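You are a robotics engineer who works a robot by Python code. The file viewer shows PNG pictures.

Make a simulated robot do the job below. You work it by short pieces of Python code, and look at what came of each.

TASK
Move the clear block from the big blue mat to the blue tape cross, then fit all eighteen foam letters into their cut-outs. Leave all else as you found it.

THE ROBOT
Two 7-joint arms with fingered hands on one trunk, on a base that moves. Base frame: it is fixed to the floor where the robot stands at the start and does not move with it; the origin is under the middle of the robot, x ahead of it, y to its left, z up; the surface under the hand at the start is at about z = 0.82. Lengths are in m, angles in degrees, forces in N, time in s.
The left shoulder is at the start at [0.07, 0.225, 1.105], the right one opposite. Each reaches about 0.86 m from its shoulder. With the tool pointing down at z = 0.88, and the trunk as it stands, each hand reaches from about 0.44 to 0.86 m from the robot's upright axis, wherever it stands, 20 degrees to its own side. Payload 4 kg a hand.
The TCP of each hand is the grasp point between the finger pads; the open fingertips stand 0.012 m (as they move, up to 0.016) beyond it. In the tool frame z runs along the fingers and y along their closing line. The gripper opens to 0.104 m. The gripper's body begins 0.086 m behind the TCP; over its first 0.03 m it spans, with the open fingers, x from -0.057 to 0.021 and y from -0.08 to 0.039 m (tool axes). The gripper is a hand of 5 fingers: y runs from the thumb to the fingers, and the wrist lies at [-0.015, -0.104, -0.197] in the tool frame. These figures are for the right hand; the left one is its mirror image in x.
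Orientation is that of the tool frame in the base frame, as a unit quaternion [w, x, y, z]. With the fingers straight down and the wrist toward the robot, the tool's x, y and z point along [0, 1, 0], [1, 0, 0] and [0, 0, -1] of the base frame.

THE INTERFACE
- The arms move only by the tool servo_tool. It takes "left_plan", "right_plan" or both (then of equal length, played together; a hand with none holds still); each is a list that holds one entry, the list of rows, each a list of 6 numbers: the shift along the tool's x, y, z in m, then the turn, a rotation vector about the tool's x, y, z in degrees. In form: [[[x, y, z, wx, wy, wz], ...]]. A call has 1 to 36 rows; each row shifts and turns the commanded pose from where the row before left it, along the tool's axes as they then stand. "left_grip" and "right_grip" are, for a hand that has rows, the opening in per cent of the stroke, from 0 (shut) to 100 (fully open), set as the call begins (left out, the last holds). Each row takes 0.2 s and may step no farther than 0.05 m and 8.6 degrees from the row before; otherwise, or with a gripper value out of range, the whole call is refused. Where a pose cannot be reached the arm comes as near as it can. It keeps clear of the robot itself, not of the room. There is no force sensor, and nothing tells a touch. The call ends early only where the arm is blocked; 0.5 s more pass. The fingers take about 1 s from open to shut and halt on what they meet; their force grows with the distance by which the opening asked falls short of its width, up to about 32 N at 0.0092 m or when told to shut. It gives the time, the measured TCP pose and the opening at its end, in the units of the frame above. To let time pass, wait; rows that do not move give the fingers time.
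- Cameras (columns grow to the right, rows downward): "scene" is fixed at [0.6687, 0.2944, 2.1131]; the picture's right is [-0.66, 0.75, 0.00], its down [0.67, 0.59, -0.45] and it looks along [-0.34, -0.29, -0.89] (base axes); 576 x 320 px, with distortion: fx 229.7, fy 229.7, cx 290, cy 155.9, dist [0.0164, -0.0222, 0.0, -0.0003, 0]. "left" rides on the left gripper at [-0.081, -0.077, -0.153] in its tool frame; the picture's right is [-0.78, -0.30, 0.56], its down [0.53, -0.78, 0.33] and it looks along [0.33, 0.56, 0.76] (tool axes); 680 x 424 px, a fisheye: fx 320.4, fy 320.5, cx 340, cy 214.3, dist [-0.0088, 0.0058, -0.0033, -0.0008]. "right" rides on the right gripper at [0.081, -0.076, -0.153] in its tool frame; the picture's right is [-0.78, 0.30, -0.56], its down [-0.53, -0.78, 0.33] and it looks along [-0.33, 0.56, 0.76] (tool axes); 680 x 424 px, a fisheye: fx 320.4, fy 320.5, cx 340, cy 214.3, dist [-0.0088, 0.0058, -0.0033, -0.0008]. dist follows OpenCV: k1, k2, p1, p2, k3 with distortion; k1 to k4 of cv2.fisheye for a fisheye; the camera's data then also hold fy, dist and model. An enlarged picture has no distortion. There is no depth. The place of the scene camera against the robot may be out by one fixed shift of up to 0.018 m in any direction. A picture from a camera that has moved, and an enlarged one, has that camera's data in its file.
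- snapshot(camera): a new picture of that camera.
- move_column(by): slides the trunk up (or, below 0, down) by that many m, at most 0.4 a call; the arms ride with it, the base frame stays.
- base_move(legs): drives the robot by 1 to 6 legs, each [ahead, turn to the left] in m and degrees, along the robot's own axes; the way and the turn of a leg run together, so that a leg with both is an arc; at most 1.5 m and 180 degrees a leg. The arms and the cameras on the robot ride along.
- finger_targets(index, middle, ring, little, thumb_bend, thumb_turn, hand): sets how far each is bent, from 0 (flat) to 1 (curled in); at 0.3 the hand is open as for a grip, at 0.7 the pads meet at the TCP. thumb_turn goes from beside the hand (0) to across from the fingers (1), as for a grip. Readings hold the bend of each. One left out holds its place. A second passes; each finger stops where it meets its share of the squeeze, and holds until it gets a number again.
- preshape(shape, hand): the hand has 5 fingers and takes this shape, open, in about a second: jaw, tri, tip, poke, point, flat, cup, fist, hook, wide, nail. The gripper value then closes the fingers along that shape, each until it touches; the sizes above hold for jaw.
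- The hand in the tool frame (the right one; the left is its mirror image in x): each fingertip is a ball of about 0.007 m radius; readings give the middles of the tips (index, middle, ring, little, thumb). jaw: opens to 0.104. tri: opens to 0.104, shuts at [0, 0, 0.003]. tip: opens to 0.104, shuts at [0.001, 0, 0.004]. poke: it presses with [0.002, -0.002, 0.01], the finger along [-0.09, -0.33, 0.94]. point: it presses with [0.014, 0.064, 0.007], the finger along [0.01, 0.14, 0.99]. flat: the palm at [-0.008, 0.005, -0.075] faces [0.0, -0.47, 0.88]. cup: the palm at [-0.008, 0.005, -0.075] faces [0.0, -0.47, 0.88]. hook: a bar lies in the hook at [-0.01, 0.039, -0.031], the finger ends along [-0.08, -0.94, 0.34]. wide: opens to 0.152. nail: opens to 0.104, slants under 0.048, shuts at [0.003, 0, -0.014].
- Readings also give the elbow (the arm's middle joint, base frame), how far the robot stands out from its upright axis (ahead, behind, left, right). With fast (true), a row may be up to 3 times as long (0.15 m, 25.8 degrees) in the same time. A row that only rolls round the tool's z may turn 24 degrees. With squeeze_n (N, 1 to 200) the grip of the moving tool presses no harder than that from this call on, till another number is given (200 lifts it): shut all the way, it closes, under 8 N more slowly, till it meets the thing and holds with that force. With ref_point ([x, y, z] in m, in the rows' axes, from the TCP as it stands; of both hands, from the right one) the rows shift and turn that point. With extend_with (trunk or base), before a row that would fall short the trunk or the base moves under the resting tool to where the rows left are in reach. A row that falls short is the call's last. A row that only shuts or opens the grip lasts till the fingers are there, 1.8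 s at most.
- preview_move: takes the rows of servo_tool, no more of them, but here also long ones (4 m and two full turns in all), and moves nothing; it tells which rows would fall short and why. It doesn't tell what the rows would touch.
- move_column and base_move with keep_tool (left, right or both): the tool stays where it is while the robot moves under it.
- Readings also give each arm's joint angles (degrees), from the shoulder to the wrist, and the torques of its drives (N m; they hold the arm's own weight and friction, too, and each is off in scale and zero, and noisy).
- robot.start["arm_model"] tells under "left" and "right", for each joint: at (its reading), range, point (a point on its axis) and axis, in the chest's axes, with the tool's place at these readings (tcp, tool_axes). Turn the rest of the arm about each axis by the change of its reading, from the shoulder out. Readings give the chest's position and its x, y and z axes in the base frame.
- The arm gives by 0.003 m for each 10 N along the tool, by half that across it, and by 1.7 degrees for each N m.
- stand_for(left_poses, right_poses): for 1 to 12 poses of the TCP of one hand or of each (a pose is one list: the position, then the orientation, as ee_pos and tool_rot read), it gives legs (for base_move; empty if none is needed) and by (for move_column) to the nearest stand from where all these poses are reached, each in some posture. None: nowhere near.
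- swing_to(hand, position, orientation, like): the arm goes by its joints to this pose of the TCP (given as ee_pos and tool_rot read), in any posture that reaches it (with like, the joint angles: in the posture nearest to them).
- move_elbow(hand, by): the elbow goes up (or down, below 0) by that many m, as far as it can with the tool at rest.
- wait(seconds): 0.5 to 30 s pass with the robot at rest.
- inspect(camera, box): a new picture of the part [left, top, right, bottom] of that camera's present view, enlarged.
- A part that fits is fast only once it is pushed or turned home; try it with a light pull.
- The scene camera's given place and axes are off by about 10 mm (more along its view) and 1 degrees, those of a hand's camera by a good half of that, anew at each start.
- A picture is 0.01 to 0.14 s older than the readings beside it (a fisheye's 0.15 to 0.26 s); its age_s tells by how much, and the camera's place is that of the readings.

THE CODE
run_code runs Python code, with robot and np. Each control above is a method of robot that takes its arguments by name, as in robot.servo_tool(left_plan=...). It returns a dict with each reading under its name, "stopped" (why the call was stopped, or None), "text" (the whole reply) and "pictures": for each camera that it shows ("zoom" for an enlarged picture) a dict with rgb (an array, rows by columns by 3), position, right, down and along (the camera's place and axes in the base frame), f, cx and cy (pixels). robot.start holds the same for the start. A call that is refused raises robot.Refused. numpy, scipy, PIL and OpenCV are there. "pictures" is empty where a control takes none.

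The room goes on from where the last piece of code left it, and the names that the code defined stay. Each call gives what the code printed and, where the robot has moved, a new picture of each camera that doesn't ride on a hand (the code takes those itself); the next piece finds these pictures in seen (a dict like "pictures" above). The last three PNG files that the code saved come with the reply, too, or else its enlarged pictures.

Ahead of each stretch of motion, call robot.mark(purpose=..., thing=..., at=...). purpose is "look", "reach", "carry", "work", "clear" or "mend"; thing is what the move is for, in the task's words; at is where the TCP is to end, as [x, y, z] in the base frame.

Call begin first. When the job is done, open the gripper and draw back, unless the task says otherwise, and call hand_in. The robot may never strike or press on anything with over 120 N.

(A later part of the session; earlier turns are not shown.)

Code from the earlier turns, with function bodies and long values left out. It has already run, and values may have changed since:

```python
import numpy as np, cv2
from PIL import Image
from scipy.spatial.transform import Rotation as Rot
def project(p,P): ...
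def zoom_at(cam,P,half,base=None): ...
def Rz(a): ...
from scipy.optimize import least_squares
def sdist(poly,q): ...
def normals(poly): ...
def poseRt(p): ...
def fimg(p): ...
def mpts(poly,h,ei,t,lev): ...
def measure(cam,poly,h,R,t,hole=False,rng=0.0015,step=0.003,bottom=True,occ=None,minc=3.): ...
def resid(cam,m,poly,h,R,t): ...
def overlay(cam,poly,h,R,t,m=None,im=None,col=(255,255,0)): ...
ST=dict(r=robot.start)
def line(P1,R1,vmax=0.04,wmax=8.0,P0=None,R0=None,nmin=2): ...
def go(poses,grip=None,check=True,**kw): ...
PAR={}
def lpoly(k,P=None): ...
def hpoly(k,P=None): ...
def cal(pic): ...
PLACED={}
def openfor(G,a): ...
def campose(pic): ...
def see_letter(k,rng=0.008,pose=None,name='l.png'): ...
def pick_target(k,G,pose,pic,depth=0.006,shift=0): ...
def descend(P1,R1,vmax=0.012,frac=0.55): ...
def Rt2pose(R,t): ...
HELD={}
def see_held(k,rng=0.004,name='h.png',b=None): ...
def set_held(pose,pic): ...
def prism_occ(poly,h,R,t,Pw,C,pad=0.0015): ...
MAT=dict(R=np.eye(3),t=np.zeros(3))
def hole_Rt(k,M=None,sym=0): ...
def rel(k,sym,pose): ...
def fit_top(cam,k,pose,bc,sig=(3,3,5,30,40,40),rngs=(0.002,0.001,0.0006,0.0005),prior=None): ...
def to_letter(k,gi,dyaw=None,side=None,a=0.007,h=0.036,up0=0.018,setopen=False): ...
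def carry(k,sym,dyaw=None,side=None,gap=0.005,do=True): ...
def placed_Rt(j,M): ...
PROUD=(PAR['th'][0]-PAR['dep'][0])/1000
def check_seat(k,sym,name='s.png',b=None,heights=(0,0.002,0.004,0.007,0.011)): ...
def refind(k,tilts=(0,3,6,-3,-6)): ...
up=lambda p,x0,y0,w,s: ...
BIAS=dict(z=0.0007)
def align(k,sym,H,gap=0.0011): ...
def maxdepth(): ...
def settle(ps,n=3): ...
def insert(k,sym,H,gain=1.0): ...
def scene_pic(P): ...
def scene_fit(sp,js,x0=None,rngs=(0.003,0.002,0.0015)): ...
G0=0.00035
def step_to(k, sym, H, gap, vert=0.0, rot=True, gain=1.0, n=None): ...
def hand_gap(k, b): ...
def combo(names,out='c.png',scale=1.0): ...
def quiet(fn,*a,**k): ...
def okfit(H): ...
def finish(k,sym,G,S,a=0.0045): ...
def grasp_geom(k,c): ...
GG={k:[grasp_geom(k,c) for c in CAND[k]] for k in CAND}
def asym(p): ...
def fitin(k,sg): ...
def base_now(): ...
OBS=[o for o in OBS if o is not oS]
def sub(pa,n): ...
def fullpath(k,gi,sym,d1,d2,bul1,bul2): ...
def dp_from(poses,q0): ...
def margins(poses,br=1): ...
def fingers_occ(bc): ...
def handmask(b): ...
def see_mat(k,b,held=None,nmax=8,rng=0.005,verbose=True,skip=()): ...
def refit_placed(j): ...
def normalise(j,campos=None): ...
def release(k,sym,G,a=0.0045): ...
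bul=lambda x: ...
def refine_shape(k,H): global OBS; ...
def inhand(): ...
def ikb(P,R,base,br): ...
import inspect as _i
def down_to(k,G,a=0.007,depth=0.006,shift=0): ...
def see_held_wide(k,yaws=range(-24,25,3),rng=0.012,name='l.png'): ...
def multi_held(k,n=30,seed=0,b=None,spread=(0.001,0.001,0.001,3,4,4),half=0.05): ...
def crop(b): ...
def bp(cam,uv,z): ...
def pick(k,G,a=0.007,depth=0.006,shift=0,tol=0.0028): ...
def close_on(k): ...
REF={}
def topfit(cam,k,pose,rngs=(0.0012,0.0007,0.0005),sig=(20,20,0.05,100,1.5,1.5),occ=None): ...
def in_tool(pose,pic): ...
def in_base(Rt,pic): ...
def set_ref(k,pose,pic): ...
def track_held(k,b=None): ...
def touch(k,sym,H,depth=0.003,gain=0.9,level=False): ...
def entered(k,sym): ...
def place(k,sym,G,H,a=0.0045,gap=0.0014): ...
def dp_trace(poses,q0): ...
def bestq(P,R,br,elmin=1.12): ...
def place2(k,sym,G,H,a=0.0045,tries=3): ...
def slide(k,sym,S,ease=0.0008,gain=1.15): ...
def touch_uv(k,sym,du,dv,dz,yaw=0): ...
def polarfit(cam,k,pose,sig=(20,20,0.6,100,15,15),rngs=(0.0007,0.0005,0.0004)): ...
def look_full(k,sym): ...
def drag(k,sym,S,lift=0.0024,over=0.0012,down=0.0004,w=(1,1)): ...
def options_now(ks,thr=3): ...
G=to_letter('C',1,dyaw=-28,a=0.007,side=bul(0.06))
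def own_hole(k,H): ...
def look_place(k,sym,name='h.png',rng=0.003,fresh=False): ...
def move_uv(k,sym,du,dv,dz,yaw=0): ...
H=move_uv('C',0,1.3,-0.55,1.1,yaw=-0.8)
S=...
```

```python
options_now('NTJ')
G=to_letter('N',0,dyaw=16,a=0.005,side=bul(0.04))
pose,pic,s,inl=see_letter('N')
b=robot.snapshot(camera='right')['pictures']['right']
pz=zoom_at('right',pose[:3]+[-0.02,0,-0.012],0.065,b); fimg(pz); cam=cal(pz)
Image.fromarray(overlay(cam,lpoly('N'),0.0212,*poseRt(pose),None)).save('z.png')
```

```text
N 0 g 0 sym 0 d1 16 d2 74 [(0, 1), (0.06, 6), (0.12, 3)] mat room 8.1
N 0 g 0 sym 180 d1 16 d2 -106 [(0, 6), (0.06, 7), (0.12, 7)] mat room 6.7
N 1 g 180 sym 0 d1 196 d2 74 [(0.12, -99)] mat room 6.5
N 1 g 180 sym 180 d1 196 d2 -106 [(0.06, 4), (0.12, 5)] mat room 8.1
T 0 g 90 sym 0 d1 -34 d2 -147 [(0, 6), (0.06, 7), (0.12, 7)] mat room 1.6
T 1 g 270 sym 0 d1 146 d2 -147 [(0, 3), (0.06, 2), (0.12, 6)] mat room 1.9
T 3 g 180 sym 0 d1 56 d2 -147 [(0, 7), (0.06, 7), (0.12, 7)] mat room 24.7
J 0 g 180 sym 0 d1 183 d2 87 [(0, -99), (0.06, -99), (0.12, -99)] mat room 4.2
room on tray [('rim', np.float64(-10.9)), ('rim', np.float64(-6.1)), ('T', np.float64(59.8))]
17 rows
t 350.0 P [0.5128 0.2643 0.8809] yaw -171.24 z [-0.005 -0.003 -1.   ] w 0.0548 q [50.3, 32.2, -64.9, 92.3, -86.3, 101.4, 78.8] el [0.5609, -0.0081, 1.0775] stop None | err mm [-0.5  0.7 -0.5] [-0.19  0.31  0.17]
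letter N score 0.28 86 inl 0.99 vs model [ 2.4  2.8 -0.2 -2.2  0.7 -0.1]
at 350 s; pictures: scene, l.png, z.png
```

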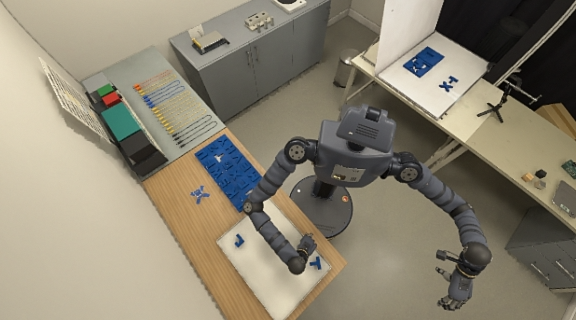

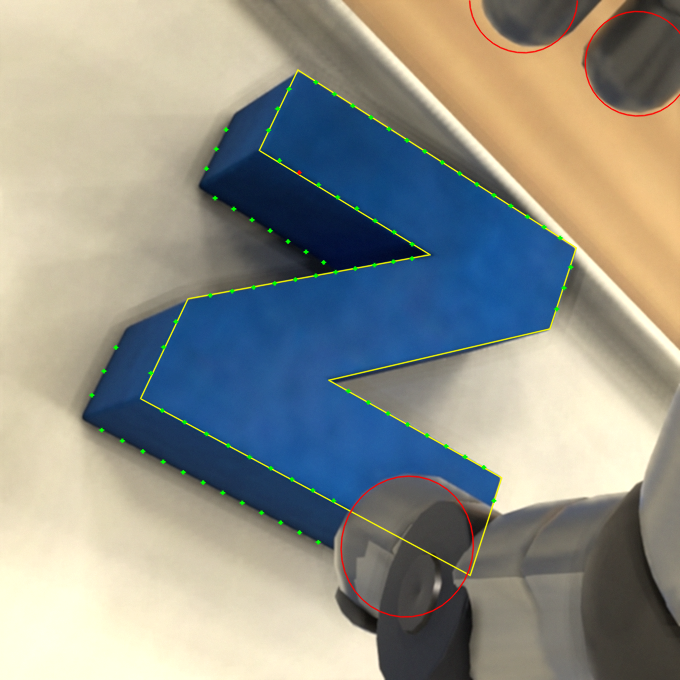

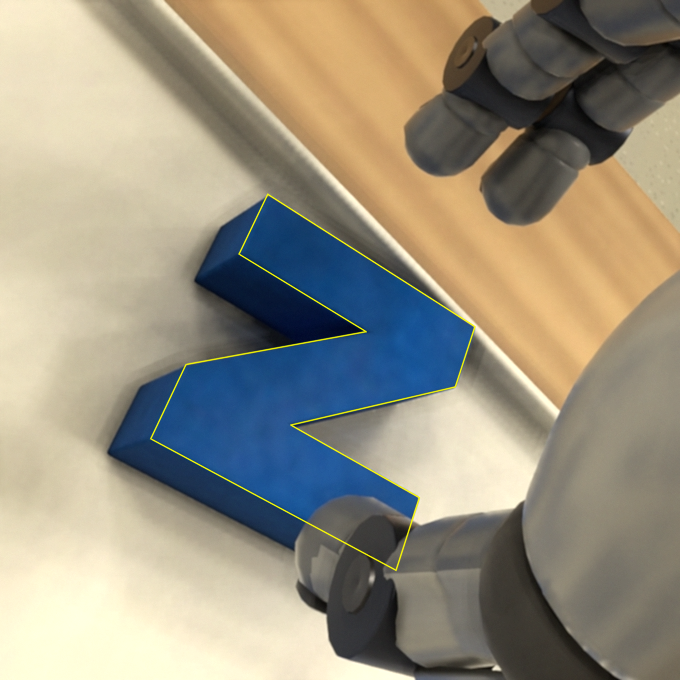

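```python
R_,t_=poseRt(pose)
im=np.clip((pz['rgb']/255.)**1.3*255,0,255).astype(np.uint8)
Image.fromarray(cv2.resize(im[0:480,80:600],None,fx=2,fy=2,interpolation=cv2.INTER_CUBIC)).save('z.png')
def prof(y,x0,x1): return [int(v) for v in pz['rgb'][y-1:y+2,x0:x1,2].mean(0)]
print(prof(60,130,235)); print(prof(400,470,552))
for dz in (0.008,0.010,0.012,0.0212):
    print(dz,[np.round(R_.T@(bp(cam,uv,t_[2]-dz)-t_)*1000,1)[:2].tolist() for uv in ((222,60),(546,400),(207,60),(530,400),(150,60),(480,400))])
```

```text
[118, 115, 113, 110, 108, 104, 101, 98, 94, 92, 89, 87, 85, 83, 81, 79, 78, 77, 77, 77, 76, 74, 75, 75, 74, 74, 74, 74, 73, 72, 72, 71, 70, 68, 67, 66, 65, 64, 61, 61, 60, 60, 61, 61, 60, 60, 61, 60, 60, 61, 62, 63, 63, 63, 63, 65, 65, 68, 68, 70, 71, 73, 74, 74, 74, 74, 74, 76, 77, 78, 78, 78, 79, 81, 83, 85, 88, 91, 94, 98, 103, 109, 114, 119, 125, 129, 134, 135, 136, 134, 127, 111, 90, 76, 70, 69, 69, 69, 68, 68, 68, 68, 67, 68, 68]
[133, 130, 128, 126, 124, 123, 120, 118, 117, 116, 115, 115, 114, 112, 109, 107, 104, 102, 100, 98, 97, 97, 95, 93, 90, 89, 86, 84, 82, 81, 80, 79, 77, 76, 74, 72, 72, 70, 69, 69, 69, 68, 68, 68, 68, 68, 68, 69, 71, 73, 75, 77, 78, 79, 81, 82, 84, 85, 85, 86, 87, 88, 90, 93, 96, 99, 106, 113, 122, 130, 139, 147, 154, 159, 162, 162, 161, 157, 145, 128, 106, 87]
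0.008 [[48.7, 43.1], [23.0, -51.6], [46.7, 45.6], [21.0, -47.7], [39.6, 54.9], [15.1, -36.0]]
0.01 [[50.0, 42.7], [24.0, -52.9], [48.0, 45.3], [22.0, -49.0], [40.8, 54.7], [16.0, -37.2]]
0.012 [[51.3, 42.4], [25.0, -54.3], [49.3, 45.0], [23.0, -50.3], [42.0, 54.5], [17.0, -38.5]]
0.0212 [[57.3, 40.8], [29.8, -60.6], [55.2, 43.5], [27.7, -56.4], [47.6, 53.5], [21.3, -44.0]]
at 350 s; pictures: z.png
```

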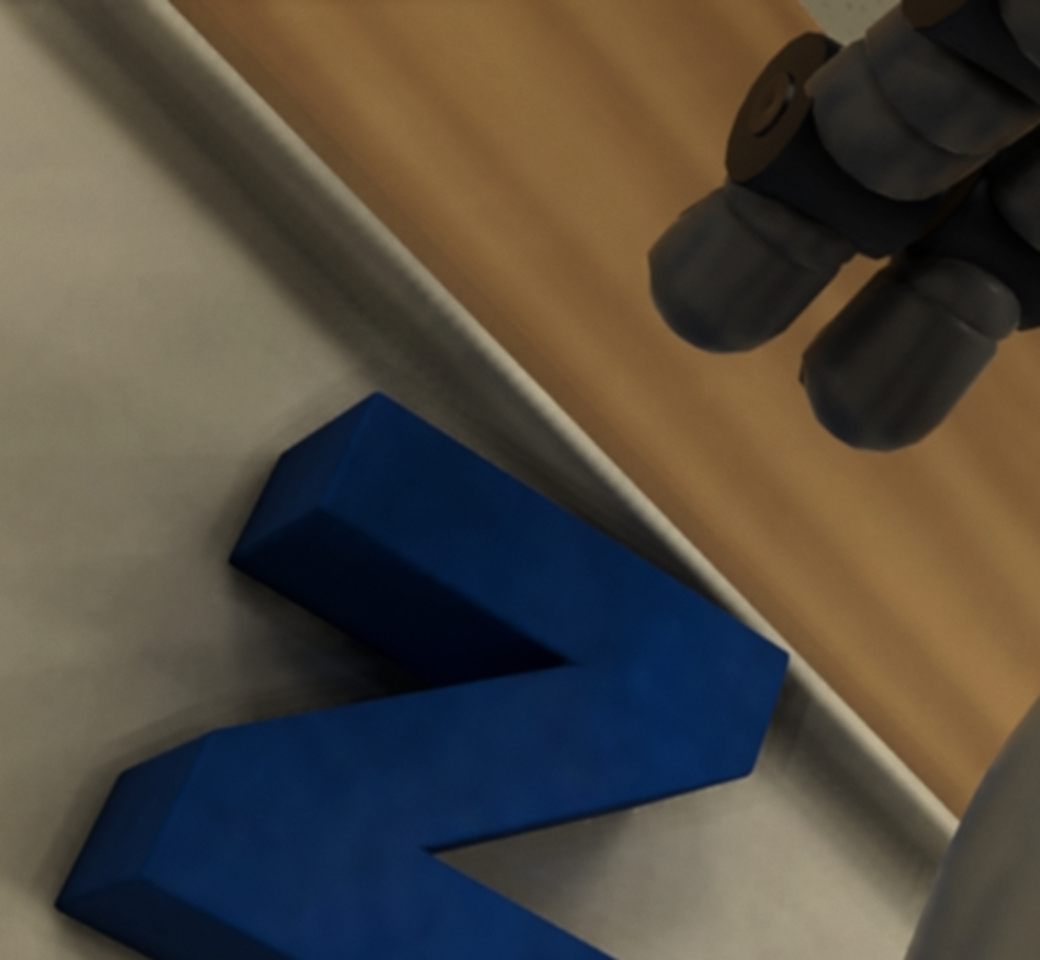

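```python
G=dict(GG['N'][0]); G['c']=np.array([0.0001,0.008]); GG['N'].append(G); print(len(GG['N']),ST['open'],openfor(G,0.0056))
pose,pic,s,inl=see_letter('N')
Pt,Rt=pick_target('N',G,pose,pic,0.0034-0.009,-0.0022); g_=openfor(G,0.0056); ST['open']=g_
robot.mark(purpose='reach',thing='foam letter N',at=list(Pt-[0,0,0.009]))
go(settle(descend(Pt,Rt,vmax=0.011)),grip=g_)
pose,pic,s,inl=see_letter('N',rng=0.003,pose=pose,name='l2.png'); Pn,Rn_=pick_target('N',G,pose,pic,0.0034,-0.0022)
Pc_,Rc_=campose(pic); R_,t_=poseRt(pose); print(np.round(((np.array(ST['r']['right_fingertips'])[[0,1,4]]@Rc_.T+Pc_-t_)@R_)*1000,1))
```

```text
3 53.07692307692308 56.99615384615226
letter N score 0.28 86 inl 1.00 vs model [ 2.4  2.8 -0.2 -2.4  0.6 -0.3]
move [  4.8  -6.8 -24. ] dyaw -0.27
t 351.4 P [0.5171 0.2568 0.8563] yaw -171.24 z [-0.004 -0.002 -1.   ] w 0.0575 q [48.5, 32.7, -65.9, 90.2, -88.1, 99.7, 75.5] el [0.5578, -0.0144, 1.0702] stop None | err mm [-0.9  0.1 -1.1] [-0.1   0.24  0.44]
letter N score 0.27 82 inl 0.95 vs model [-0.5 -0.5  0.1  2.2  1.5 -0.9]
move [ 0.8  0.8 -8.4] dyaw -0.10
[[ 34.5  17.9   4.8]
 [ 35.9   0.8   5.4]
 [-38.    8.5   5.5]]
at 351 s; pictures: scene, l.png, l2.png
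```

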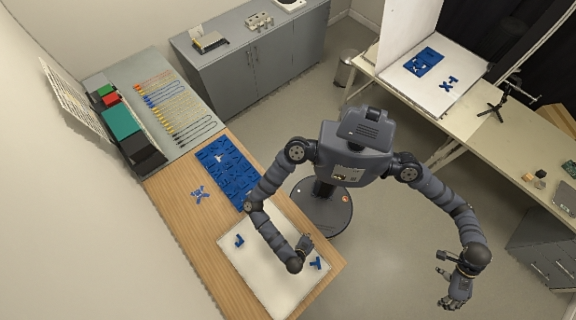

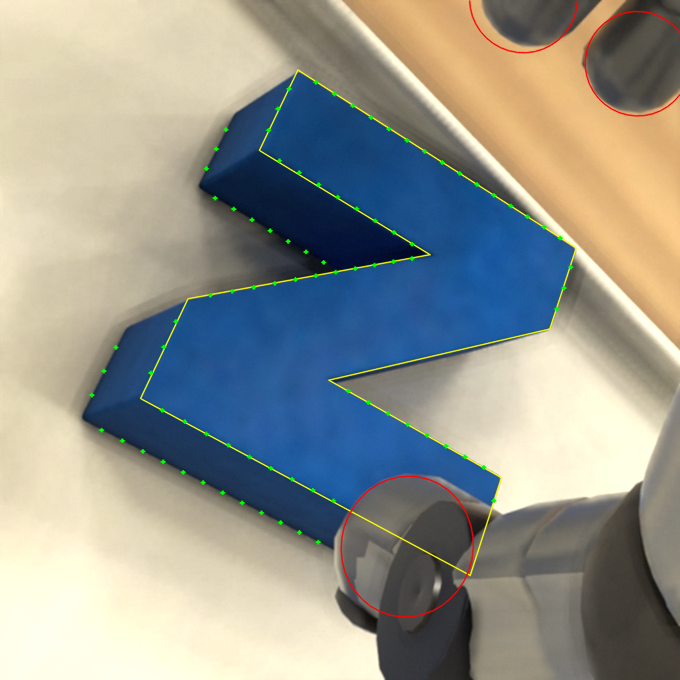

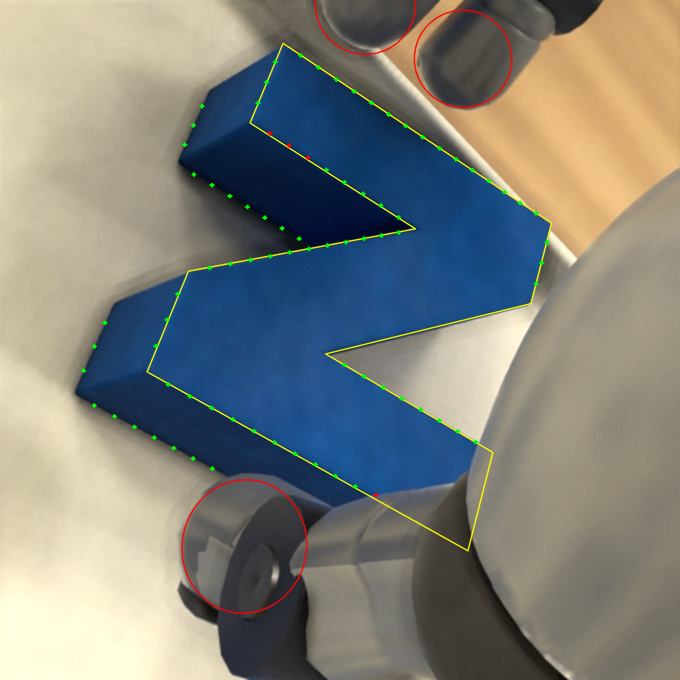

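```python
go(settle(line(Pn+[0,0,-0.0002],ST['R'],vmax=0.005)))
pose,pic,s,inl=see_letter('N',rng=0.003,pose=pose,name='l2.png'); set_held(pose,pic)
Pc_,Rc_=campose(pic); R_,t_=poseRt(pose); tp=((np.array(ST['r']['right_fingertips'])[[0,1,4]]@Rc_.T+Pc_-t_)@R_)*1000; print(np.round(tp,1),HELD['t'])
if HELD['t'][2]<0.0013: H=close_on('N')
```

```text
t 352.5 P [0.5181 0.2581 0.8489] yaw -171.24 z [-0.007 -0.002 -1.   ] w 0.0575 q [48.1, 32.2, -66.3, 88.8, -88.7, 99.1, 74.4] el [0.5523, -0.0153, 1.0669] stop None | err mm [-0.7  0.5  0.1] [-0.11  0.4   0.44]
letter N score 0.27 85 inl 0.96 vs model [-0.8 -0.   1.7  0.   1.2 -1.7]
[[ 33.6  16.3  -3.9]
 [ 35.   -0.8  -3.3]
 [-38.9   7.   -3.2]] [-7.13359609e-03  2.08545573e-03  5.08709475e-07]
t 354.8 P [0.5182 0.2581 0.849 ] yaw -171.24 z [-0.004 -0.002 -1.   ] w 0.0436 q [48.2, 32.2, -66.3, 88.8, -88.7, 99.1, 74.4] el [0.5523, -0.0153, 1.0669] stop None | err mm [-0.6  0.5  0.2] [-0.1   0.24  0.44]
tips [[0.0088, 0.0292, 0.0043], [-0.0086, 0.0291, 0.0038], [0.0006, -0.0298, 0.0026]]
held N score 0.24 72 inl 0.99 shift mm [3.18 0.91 0.67] deg [ 1.16  0.7  -0.25] t [-7.6 -1.2 -0.7]
n 704 med 0.043 inl 0.983 step 1.38
n 695 med 0.044 inl 0.984 step 0.13
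   outline change 0.05 [49.16 50.25]
held N score 0.24 73 inl 0.97 shift mm [ 0.09 -0.05  0.13] deg [-0.03  0.87 -0.22] t [-7.5 -1.3 -0.8]
   rise of the corners on closing 0.46..1.17 ok True
at 355 s; pictures: scene, l2.png, l.png
```

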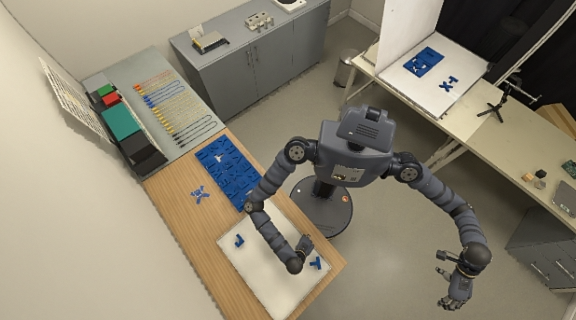

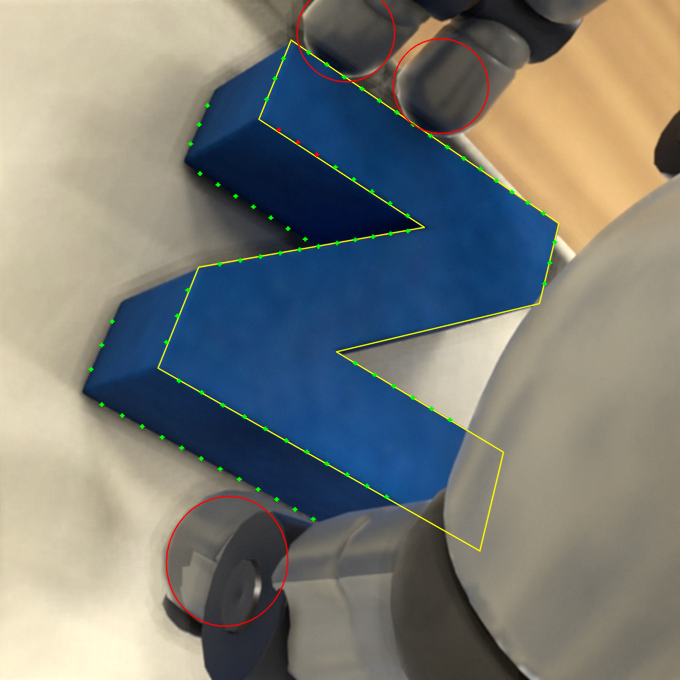

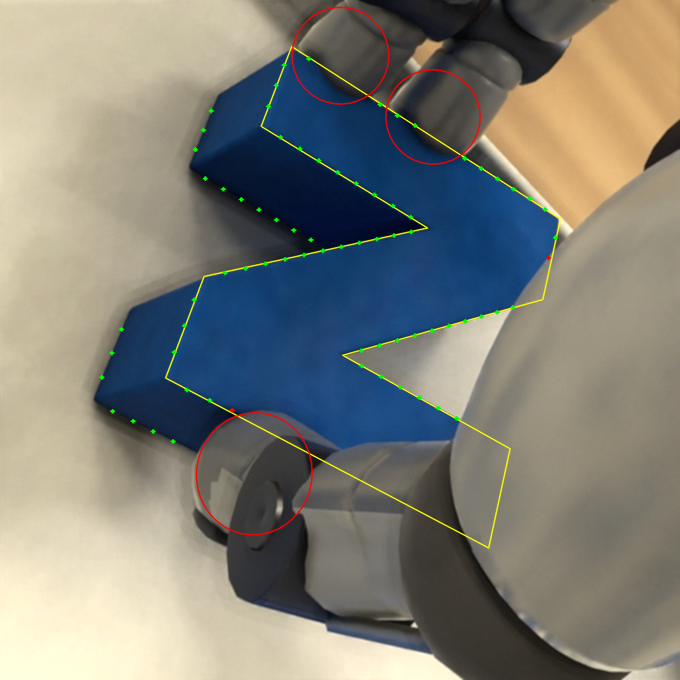

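```python
BIAS['z']=0.0004
H=carry('N',180,dyaw=-106,gap=0.007,side=bul(0.05))
```

```text
19 rows every row is in reach
t 358.7 P [ 0.4838 -0.1351  0.8672] yaw 81.17 z [-0.017  0.007 -1.   ] w 0.0432 q [39.7, 115.3, -106.1, 115.2, -6.7, 27.6, 46.5] el [0.366, -0.2964, 1.3475] stop None | err mm [-2.4 -1.8  1.4] [-0.21  0.18  0.06]
[[0.0086, 0.0294, 0.0044], [-0.0086, 0.0291, 0.0038], [0.0006, -0.0298, 0.0026]]
held N score 0.22 74 inl 1.00 shift mm [ 0.05  0.28 -0.87] deg [ 0.7   0.06 -0.77] t [-7.5 -1.   0. ]
mat N:19/0.02 J:76/0.18 c:59/0.16 m:76/0.07 inl 0.86 off [-1.4 -2.7 -1.2] [-0.33 -0.2   0.03]
   own rim 49 [0.09 0.05]
   bottom vs cut-out: du -1.41 dv -0.21 gap 6.71 (6.3..7.1) rot [-0.51 -0.46  0.81] free -1.04
at 359 s; pictures: scene, h.png, r.png
```

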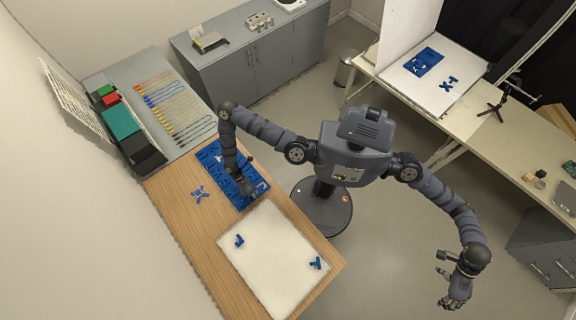

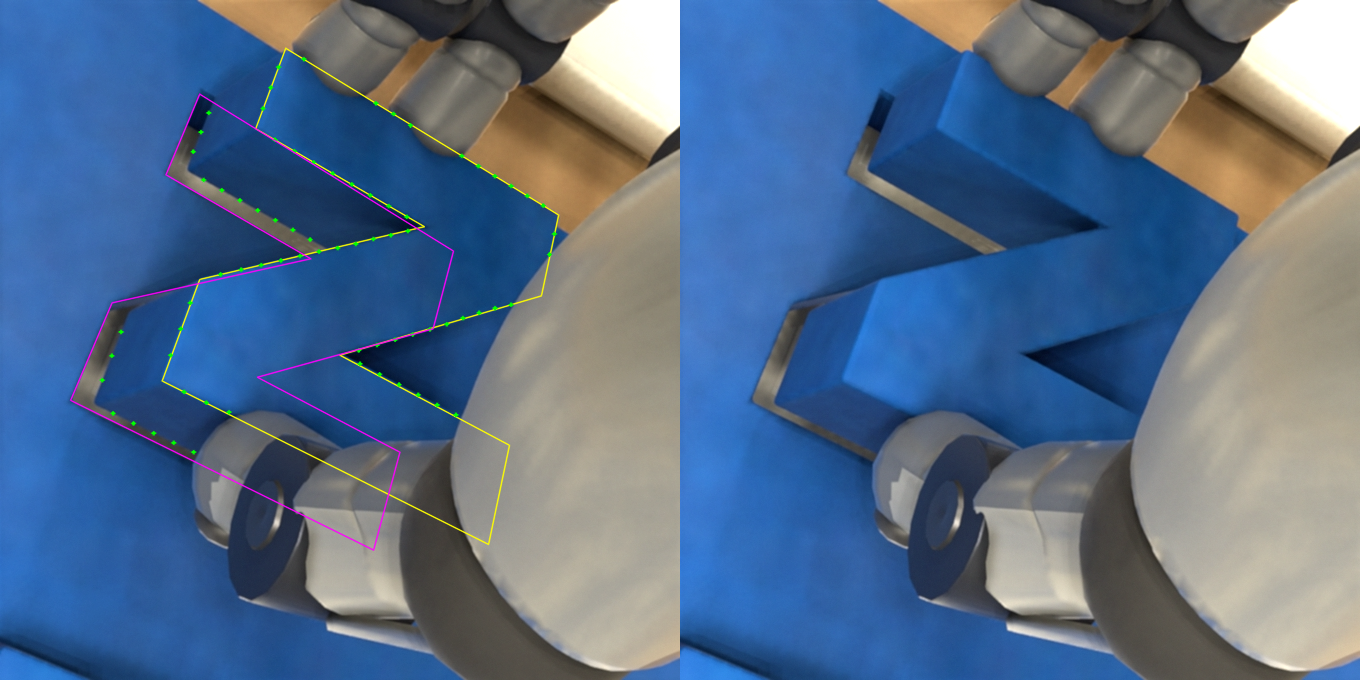

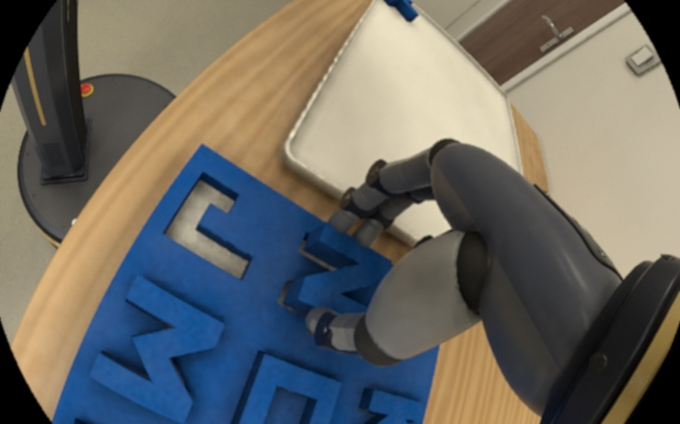

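```python
b=H['base']; Msave=dict(MAT)
def remeasure(j,b,sym=0):
    Rh,t_h=hole_Rt(j); p=zoom_at('right',t_h+[0,0,0.006],0.048,b); fimg(p); cam=cal(p)
    p0=Rt2pose(*placed_Rt(j)); p2,m,rr=fit_top(cam,j,p0,cal(b),sig=(0.9,0.9,3,20,10,10))
    R,t=poseRt(p2); c=Rh.T@(t-t_h); rv=np.degrees(Rot.from_matrix(Rh.T@R).as_rotvec())
    print(j,'du %.2f dv %.2f proud %.2f'%(c[0]*1000,c[1]*1000,(c[2]-PROUD)*1000),rv.round(2),len(rr),'inl %.2f'%(np.abs(rr)<0.25).mean(),'was',np.round(PLACED[j][1]*1000,2),round(np.degrees(np.arctan2(PLACED[j][0][1,0],PLACED[j][0][0,0])),2))
    return (Rh.T@R,c),cam['position']
items,inl,n=see_mat('N',b,H['raw'],skip=('M','C'))
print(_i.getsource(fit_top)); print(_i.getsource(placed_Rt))
rm={j:remeasure(j,b) for j in 'MC'}
```

```text
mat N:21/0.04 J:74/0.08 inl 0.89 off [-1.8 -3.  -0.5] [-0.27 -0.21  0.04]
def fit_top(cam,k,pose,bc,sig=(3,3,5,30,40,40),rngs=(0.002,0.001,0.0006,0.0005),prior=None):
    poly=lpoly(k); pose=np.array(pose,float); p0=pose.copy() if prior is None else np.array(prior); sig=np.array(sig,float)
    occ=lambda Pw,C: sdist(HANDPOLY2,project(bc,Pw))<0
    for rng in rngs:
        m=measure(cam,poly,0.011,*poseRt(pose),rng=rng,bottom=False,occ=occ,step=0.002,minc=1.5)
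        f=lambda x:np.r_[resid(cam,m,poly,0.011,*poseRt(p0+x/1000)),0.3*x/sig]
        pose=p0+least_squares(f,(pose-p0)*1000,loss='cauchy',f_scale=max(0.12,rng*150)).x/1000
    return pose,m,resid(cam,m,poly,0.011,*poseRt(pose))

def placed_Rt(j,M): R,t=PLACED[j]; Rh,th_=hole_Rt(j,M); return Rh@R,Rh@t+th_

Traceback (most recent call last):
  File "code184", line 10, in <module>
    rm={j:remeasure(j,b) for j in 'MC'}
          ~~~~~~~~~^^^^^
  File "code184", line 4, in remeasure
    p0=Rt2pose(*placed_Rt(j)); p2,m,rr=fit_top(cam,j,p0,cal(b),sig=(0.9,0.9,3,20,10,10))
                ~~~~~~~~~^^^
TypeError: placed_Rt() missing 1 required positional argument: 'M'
at 359 s; pictures: 2475_zoom.png, 2476_zoom.png, 2477_zoom.png
```

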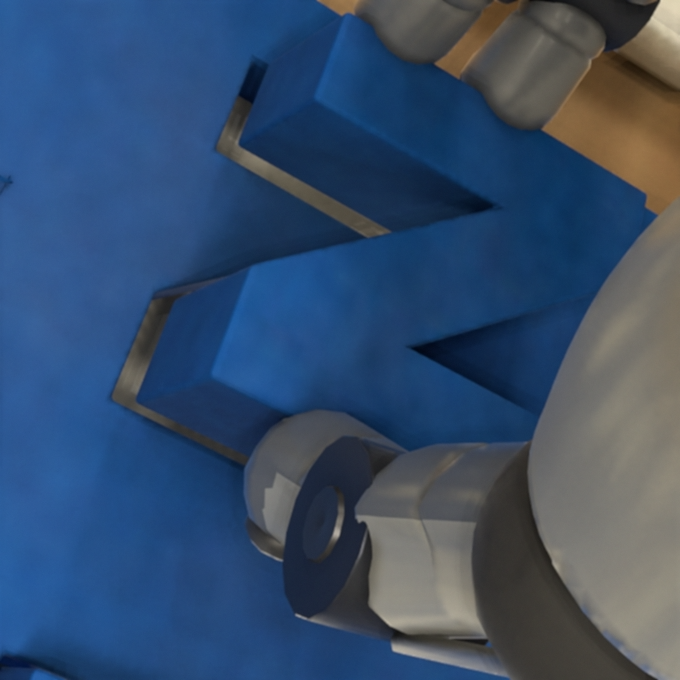

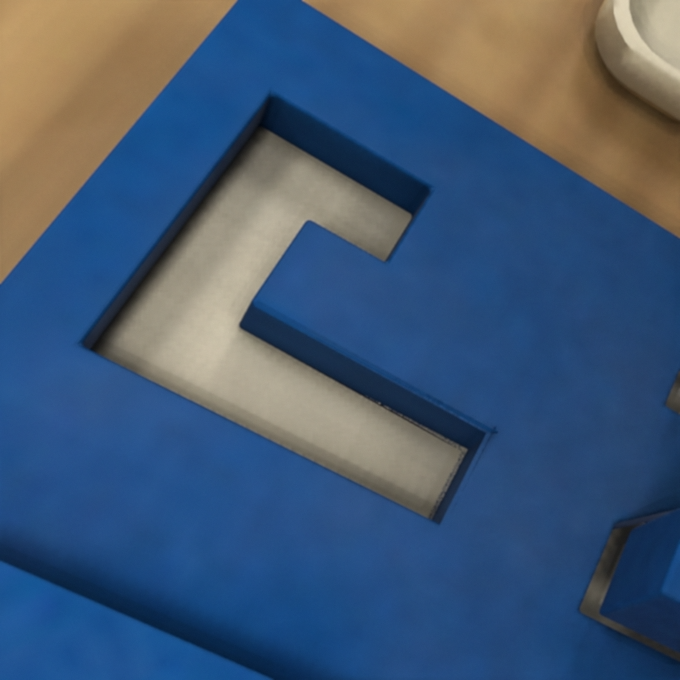

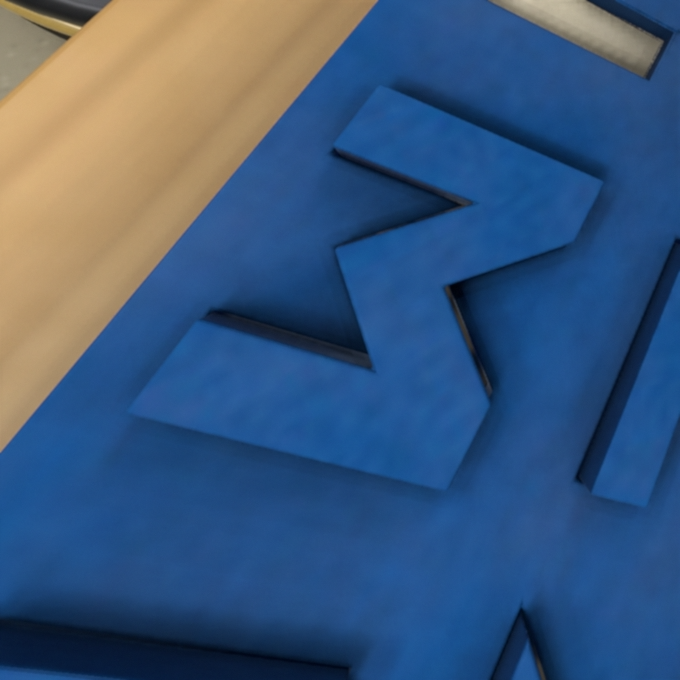

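```python
def remeasure(j,b,sym=0):
    Rh,t_h=hole_Rt(j); p=zoom_at('right',t_h+[0,0,0.006],0.048,b); fimg(p); cam=cal(p)
    p0=Rt2pose(*placed_Rt(j,MAT)); p2,m,rr=fit_top(cam,j,p0,cal(b),sig=(0.9,0.9,3,20,10,10))
    R,t=poseRt(p2); c=Rh.T@(t-t_h); rv=np.degrees(Rot.from_matrix(Rh.T@R).as_rotvec())
    print(j,'du %.2f dv %.2f proud %.2f'%(c[0]*1000,c[1]*1000,(c[2]-PROUD)*1000),rv.round(2),len(rr),'inl %.2f'%(np.abs(rr)<0.25).mean(),'was',np.round(PLACED[j][1]*1000,2),round(np.degrees(np.arctan2(PLACED[j][0][1,0],PLACED[j][0][0,0])),2))
    return (Rh.T@R,c),cam['position']
rm={j:remeasure(j,b) for j in 'MC'}
it=[i for i in items if i['j']=='J'][0]; JVIEW=dict(item=it,base=b,r=dict(ST['r']),mat=dict(MAT))
Image.fromarray(overlay(it['cam'],hpoly('J'),PAR['dep'][0]/1000,*hole_Rt('J'),it['m'])).save('z.png')
rr=resid(it['cam'],it['m'],hpoly('J'),PAR['dep'][0]/1000,*hole_Rt('J'))
for e in range(8):
    for lv in (0,1):
        s_=(it['m']['ei']==e)&(it['m']['lev']==lv)
        if s_.any(): print(e,lv,rr[s_].round(2))
print(np.round(hpoly('J')*1000,2))
print([(o['kind'],o['vi'],len(o['m']['t']) if o.get('m') else 0) for o in OBS if o['k']=='J'])
```

```text
M du -0.02 dv -0.01 proud -0.20 [-0.02  0.27 -0.24] 118 inl 1.00 was [ 0.38 -0.28 10.3 ] -0.31
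C du 0.13 dv 0.41 proud -0.39 [-0.49 -0.07  0.42] 96 inl 0.99 was [ 0.32  0.04 10.04] 0.39
0 0 [ 0.12  0.04  0.   -0.02 -0.04 -0.07 -0.09 -0.1  -0.12 -0.14 -0.16 -0.21
 -0.23 -0.25 -0.26 -0.27]
1 0 [-0.04 -0.06 -0.11 -0.14]
1 1 [0.47]
2 0 [-0.12 -0.13 -0.15 -0.18 -0.2  -0.23 -0.25 -0.27 -0.27 -0.29 -0.31]
2 1 [ 0.45 -0.06 -0.05 -0.03 -0.02  0.01  0.02]
3 0 [-0.01 -0.04 -0.08 -0.1 ]
4 0 [-0.04 -0.08 -0.1 ]
6 0 [-0.07 -0.05 -0.05 -0.08 -0.05 -0.08 -0.14]
6 1 [0.1  0.09 0.08 0.08 0.07 0.06 0.06]
7 0 [ 0.05  0.1   0.07  0.05  0.05  0.02  0.   -0.01 -0.02 -0.04 -0.07 -0.09
 -0.1  -0.13]
[[ 22.74 -26.07]
 [ 23.08  25.62]
 [  7.73  25.73]
 [  7.03 -11.75]
 [ -8.1  -11.65]
 [ -8.02   0.98]
 [-23.09   1.06]
 [-23.14 -25.86]]
[('L', 1, 77), ('H', 2, 58), ('L', 7, 87), ('L', 8, 87), ('L', 9, 17), ('H', 12, 89), ('L', 13, 87)]
at 359 s; pictures: z.png
```

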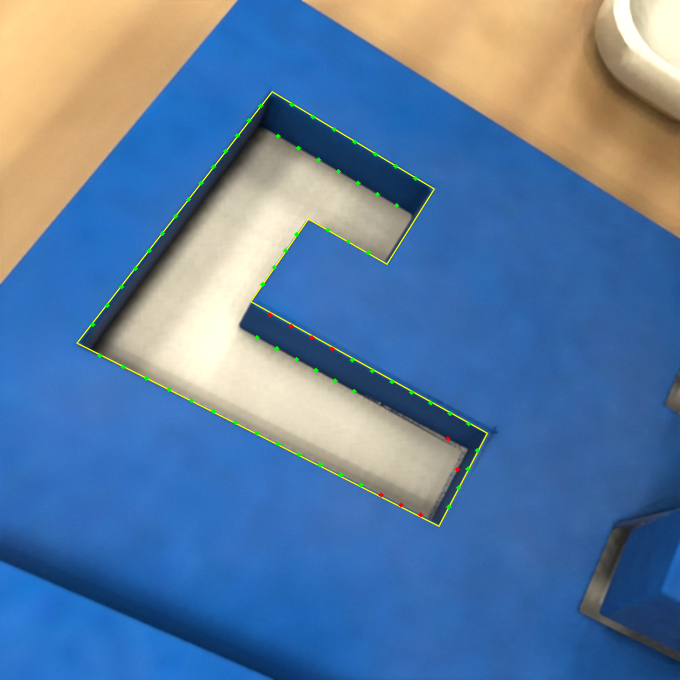

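```python
for j in 'MC':
    old=PLACED[j]; PLACED[j]=rm[j][0]; normalise(j,rm[j][1]); w_=0.75
    PLACED[j]=(PLACED[j][0],w_*PLACED[j][1]+(1-w_)*old[1])
BIAS['z']=0.0002
H=look_place('N',180)
def step_half(k,sym,H,gap,vert=0.003,yawgain=0.6):
    c=H['rel']['c']; Pc,Rc=campose(H['pic']); Rh_,_=hole_Rt(k,sym=sym); cb=Rc@(HELD['t']+HELD['R']@[0,0,-PAR['th'][0]/1000])
    rv=-np.radians(H['rel']['rv']); rv[2]*=yawgain
    if np.abs(rv[:2]).max()<np.radians(0.9): rv[:2]=0
    dR=Rot.from_rotvec(Rh_@rv).as_matrix(); d=Rh_@np.array([-c[0],-c[1],gap+G0-c[2]])+cb-dR@cb; print('   move',np.round(d*1000,2),np.degrees(rv).round(2))
    Pt=ST['P']+d; Rt=dR@ST['R']; vert=min(vert,max(0,-d[2]))
    go(settle(line(Pt+[0,0,vert],Rt,vmax=0.005,nmin=1)+[(Pt+[0,0,vert*0.4],Rt),(Pt,Rt)])); return look_place(k,sym)
H=step_half('N',180,H,0.0015)
```

```text
track N 84 inl 1.00 med 0.043 (ref 0.038) slip mm [0.01 0.01 0.  ] deg [ 0.01 -0.   -0.  ] t [-7.5 -1.   0.1]
   full 144 lower 32 inl 0.98 vs track [ 0.   -0.02  0.02] [-0.07 -0.01 -0.1 ]
mat N:21/0.04 J:75/0.09 c:60/0.09 m:76/0.04 inl 0.95 off [-1.7 -2.9 -0.8] [-0.2  -0.16  0.05]
   own rim 50 [0.02 0.15]
   bottom vs cut-out: du -1.31 dv -0.31 gap 6.48 (6.0..6.9) rot [-0.68 -0.34  0.73] free -0.90
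   move [-0.1   1.38 -4.63] [ 0.    0.   -0.44]
t 360.0 P [ 0.486  -0.1324  0.8619] yaw 80.71 z [-0.02   0.006 -1.   ] w 0.0432 q [40.3, 114.6, -107.0, 115.2, -6.0, 26.6, 46.0] el [0.3686, -0.2965, 1.3426] stop None | err mm [-0.1 -0.5  0.8] [-0.32  0.31  0.04]
track N 84 inl 0.92 med 0.041 (ref 0.038) slip mm [-0.01  0.   -0.  ] deg [ 0.01 -0.01  0.08] t [-7.5 -1.   0. ]
   full 118 lower 25 inl 0.98 vs track [ 0.03  0.04 -0.02] [-0.02 -0.05 -0.18]
mat N:10/0.02 J:75/0.08 c:64/0.13 m:70/0.05 inl 0.96 off [-0.  -1.8  0.2] [-0.14 -0.05 -0.01]
   own rim 25 [0.04 0.  ]
   bottom vs cut-out: du 0.97 dv 0.80 gap 2.11 (1.7..2.5) rot [-0.73 -0.25  0.22] free -0.77
at 360 s; pictures: scene, h.png
```

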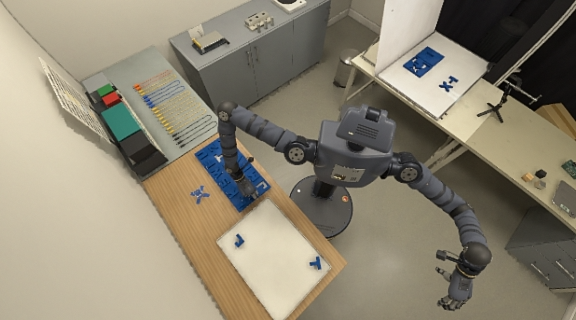

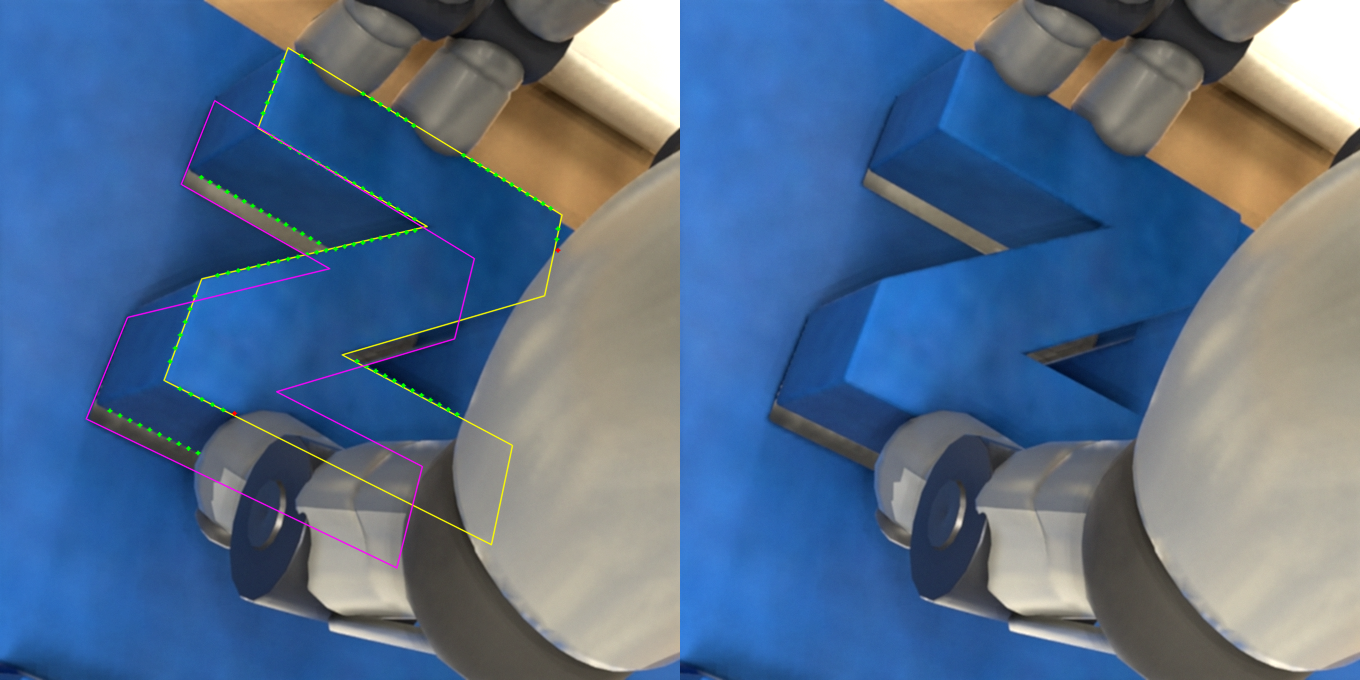

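```python
H=move_uv('N',180,-0.95,-0.85,1.0,yaw=0)
if H['rel']['free']>0.0:
    S=touch_uv('N',180,-0.6*H['rel']['c'][0]*1000,-0.6*H['rel']['c'][1]*1000,H['rel']['c'][2]*1000+2.6)
    if S['in']: S=finish('N',180,G,S,a=0.004)
```

```text
t 361.1 P [ 0.4853 -0.1331  0.8619] yaw 80.71 z [-0.019  0.008 -1.   ] w 0.0429 q [40.5, 114.3, -107.2, 114.9, -5.9, 26.7, 45.9] el [0.3737, -0.2953, 1.3414] stop None | err mm [-1.5 -0.1  1.8] [-0.2   0.3   0.04]
track N 71 inl 0.97 med 0.037 (ref 0.038) slip mm [0.02 0.08 0.  ] deg [ 0.01 -0.01  0.19] t [-7.5 -0.9  0.1]
   full 145 lower 32 inl 0.90 vs track [-0.08 -0.08  0.09] [-0.01  0.11  0.24]
mat N:11/0.04 J:76/0.08 c:64/0.13 m:70/0.06 inl 0.95 off [-0.4 -0.6 -1.1] [-0.17 -0.07 -0.11]
   own rim 24 [0.03 0.  ]
   bottom vs cut-out: du 0.71 dv 0.60 gap 0.91 (0.6..1.2) rot [-0.26 -0.36  0.13] free -0.48
at 361 s; pictures: scene, h.png
```

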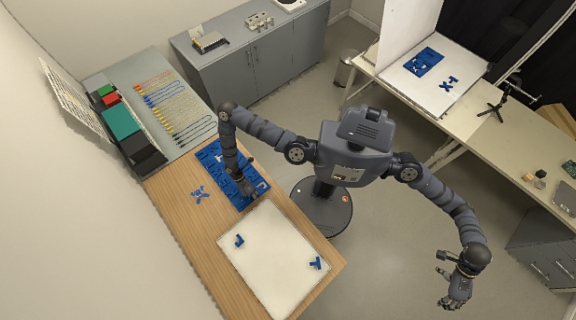

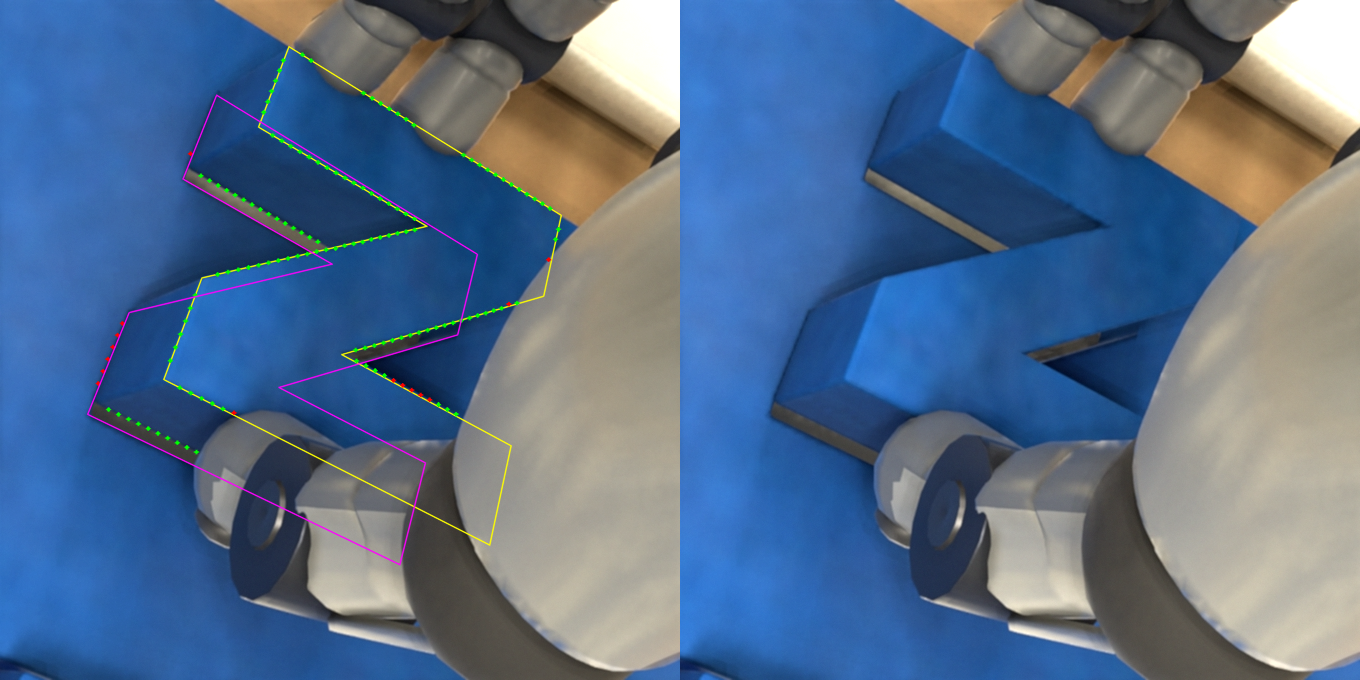

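```python
S=touch_uv('N',180,-0.7,-0.75,3.6)
if S['in']: S=finish('N',180,G,S,a=0.004)
```

```text
t 362.6 P [ 0.4867 -0.1334  0.8571] yaw 80.71 z [-0.02   0.006 -1.   ] w 0.0426 q [40.9, 113.8, -107.8, 114.3, -5.6, 26.6, 45.4] el [0.3743, -0.2959, 1.335] stop None | err mm [-0.7  0.4  0.6] [-0.32  0.31  0.04]
mat J:75/0.08 c:57/0.14 m:70/0.05 inl 0.96 off [ 0.  -1.5  0. ] [-0.1  -0.24 -0.02]
   seat N du -0.85 dv -0.24 proud 9.49 (8.8..10.2) rot [-0.71  0.83  0.51] 62 inl 0.98
track N 84 inl 0.94 med 0.050 (ref 0.038) slip mm [-0.09  0.04  0.  ] deg [ 0.05 -0.01 -0.44] t [-7.6 -0.9  0.1]
   hand gap -3.08 slip 0.12 turn 0.63 in
t 363.5 P [ 0.4863 -0.1341  0.8505] yaw 80.71 z [-0.02   0.006 -1.   ] w 0.0426 q [41.7, 112.6, -109.1, 113.4, -4.9, 26.3, 44.4] el [0.3739, -0.3005, 1.3299] stop None | err mm [-1.1 -0.3  0.1] [-0.32  0.31  0.04]
t 365.3 P [ 0.4862 -0.1342  0.8506] yaw 80.71 z [-0.02   0.006 -1.   ] w 0.055 q [41.7, 112.7, -109.1, 113.4, -4.9, 26.3, 44.5] el [0.3785, -0.2966, 1.3288] stop None | err mm [-1.2 -0.4  0.2] [-0.32  0.31  0.04]
tips [[0.007, 0.0346, 0.0034], [-0.0086, 0.0359, 0.0038], [0.0004, -0.0357, 0.0031]]
mat J:76/0.07 c:56/0.16 m:70/0.05 inl 0.96 off [-0.5 -1.   0.1] [-0.08 -0.23  0.01]
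   seat N du -0.14 dv -0.42 proud 0.66 (0.2..1.1) rot [-0.94  0.17  0.38] 80 inl 0.99
   SEATED
at 365 s; pictures: scene, s0.png, s.png
```

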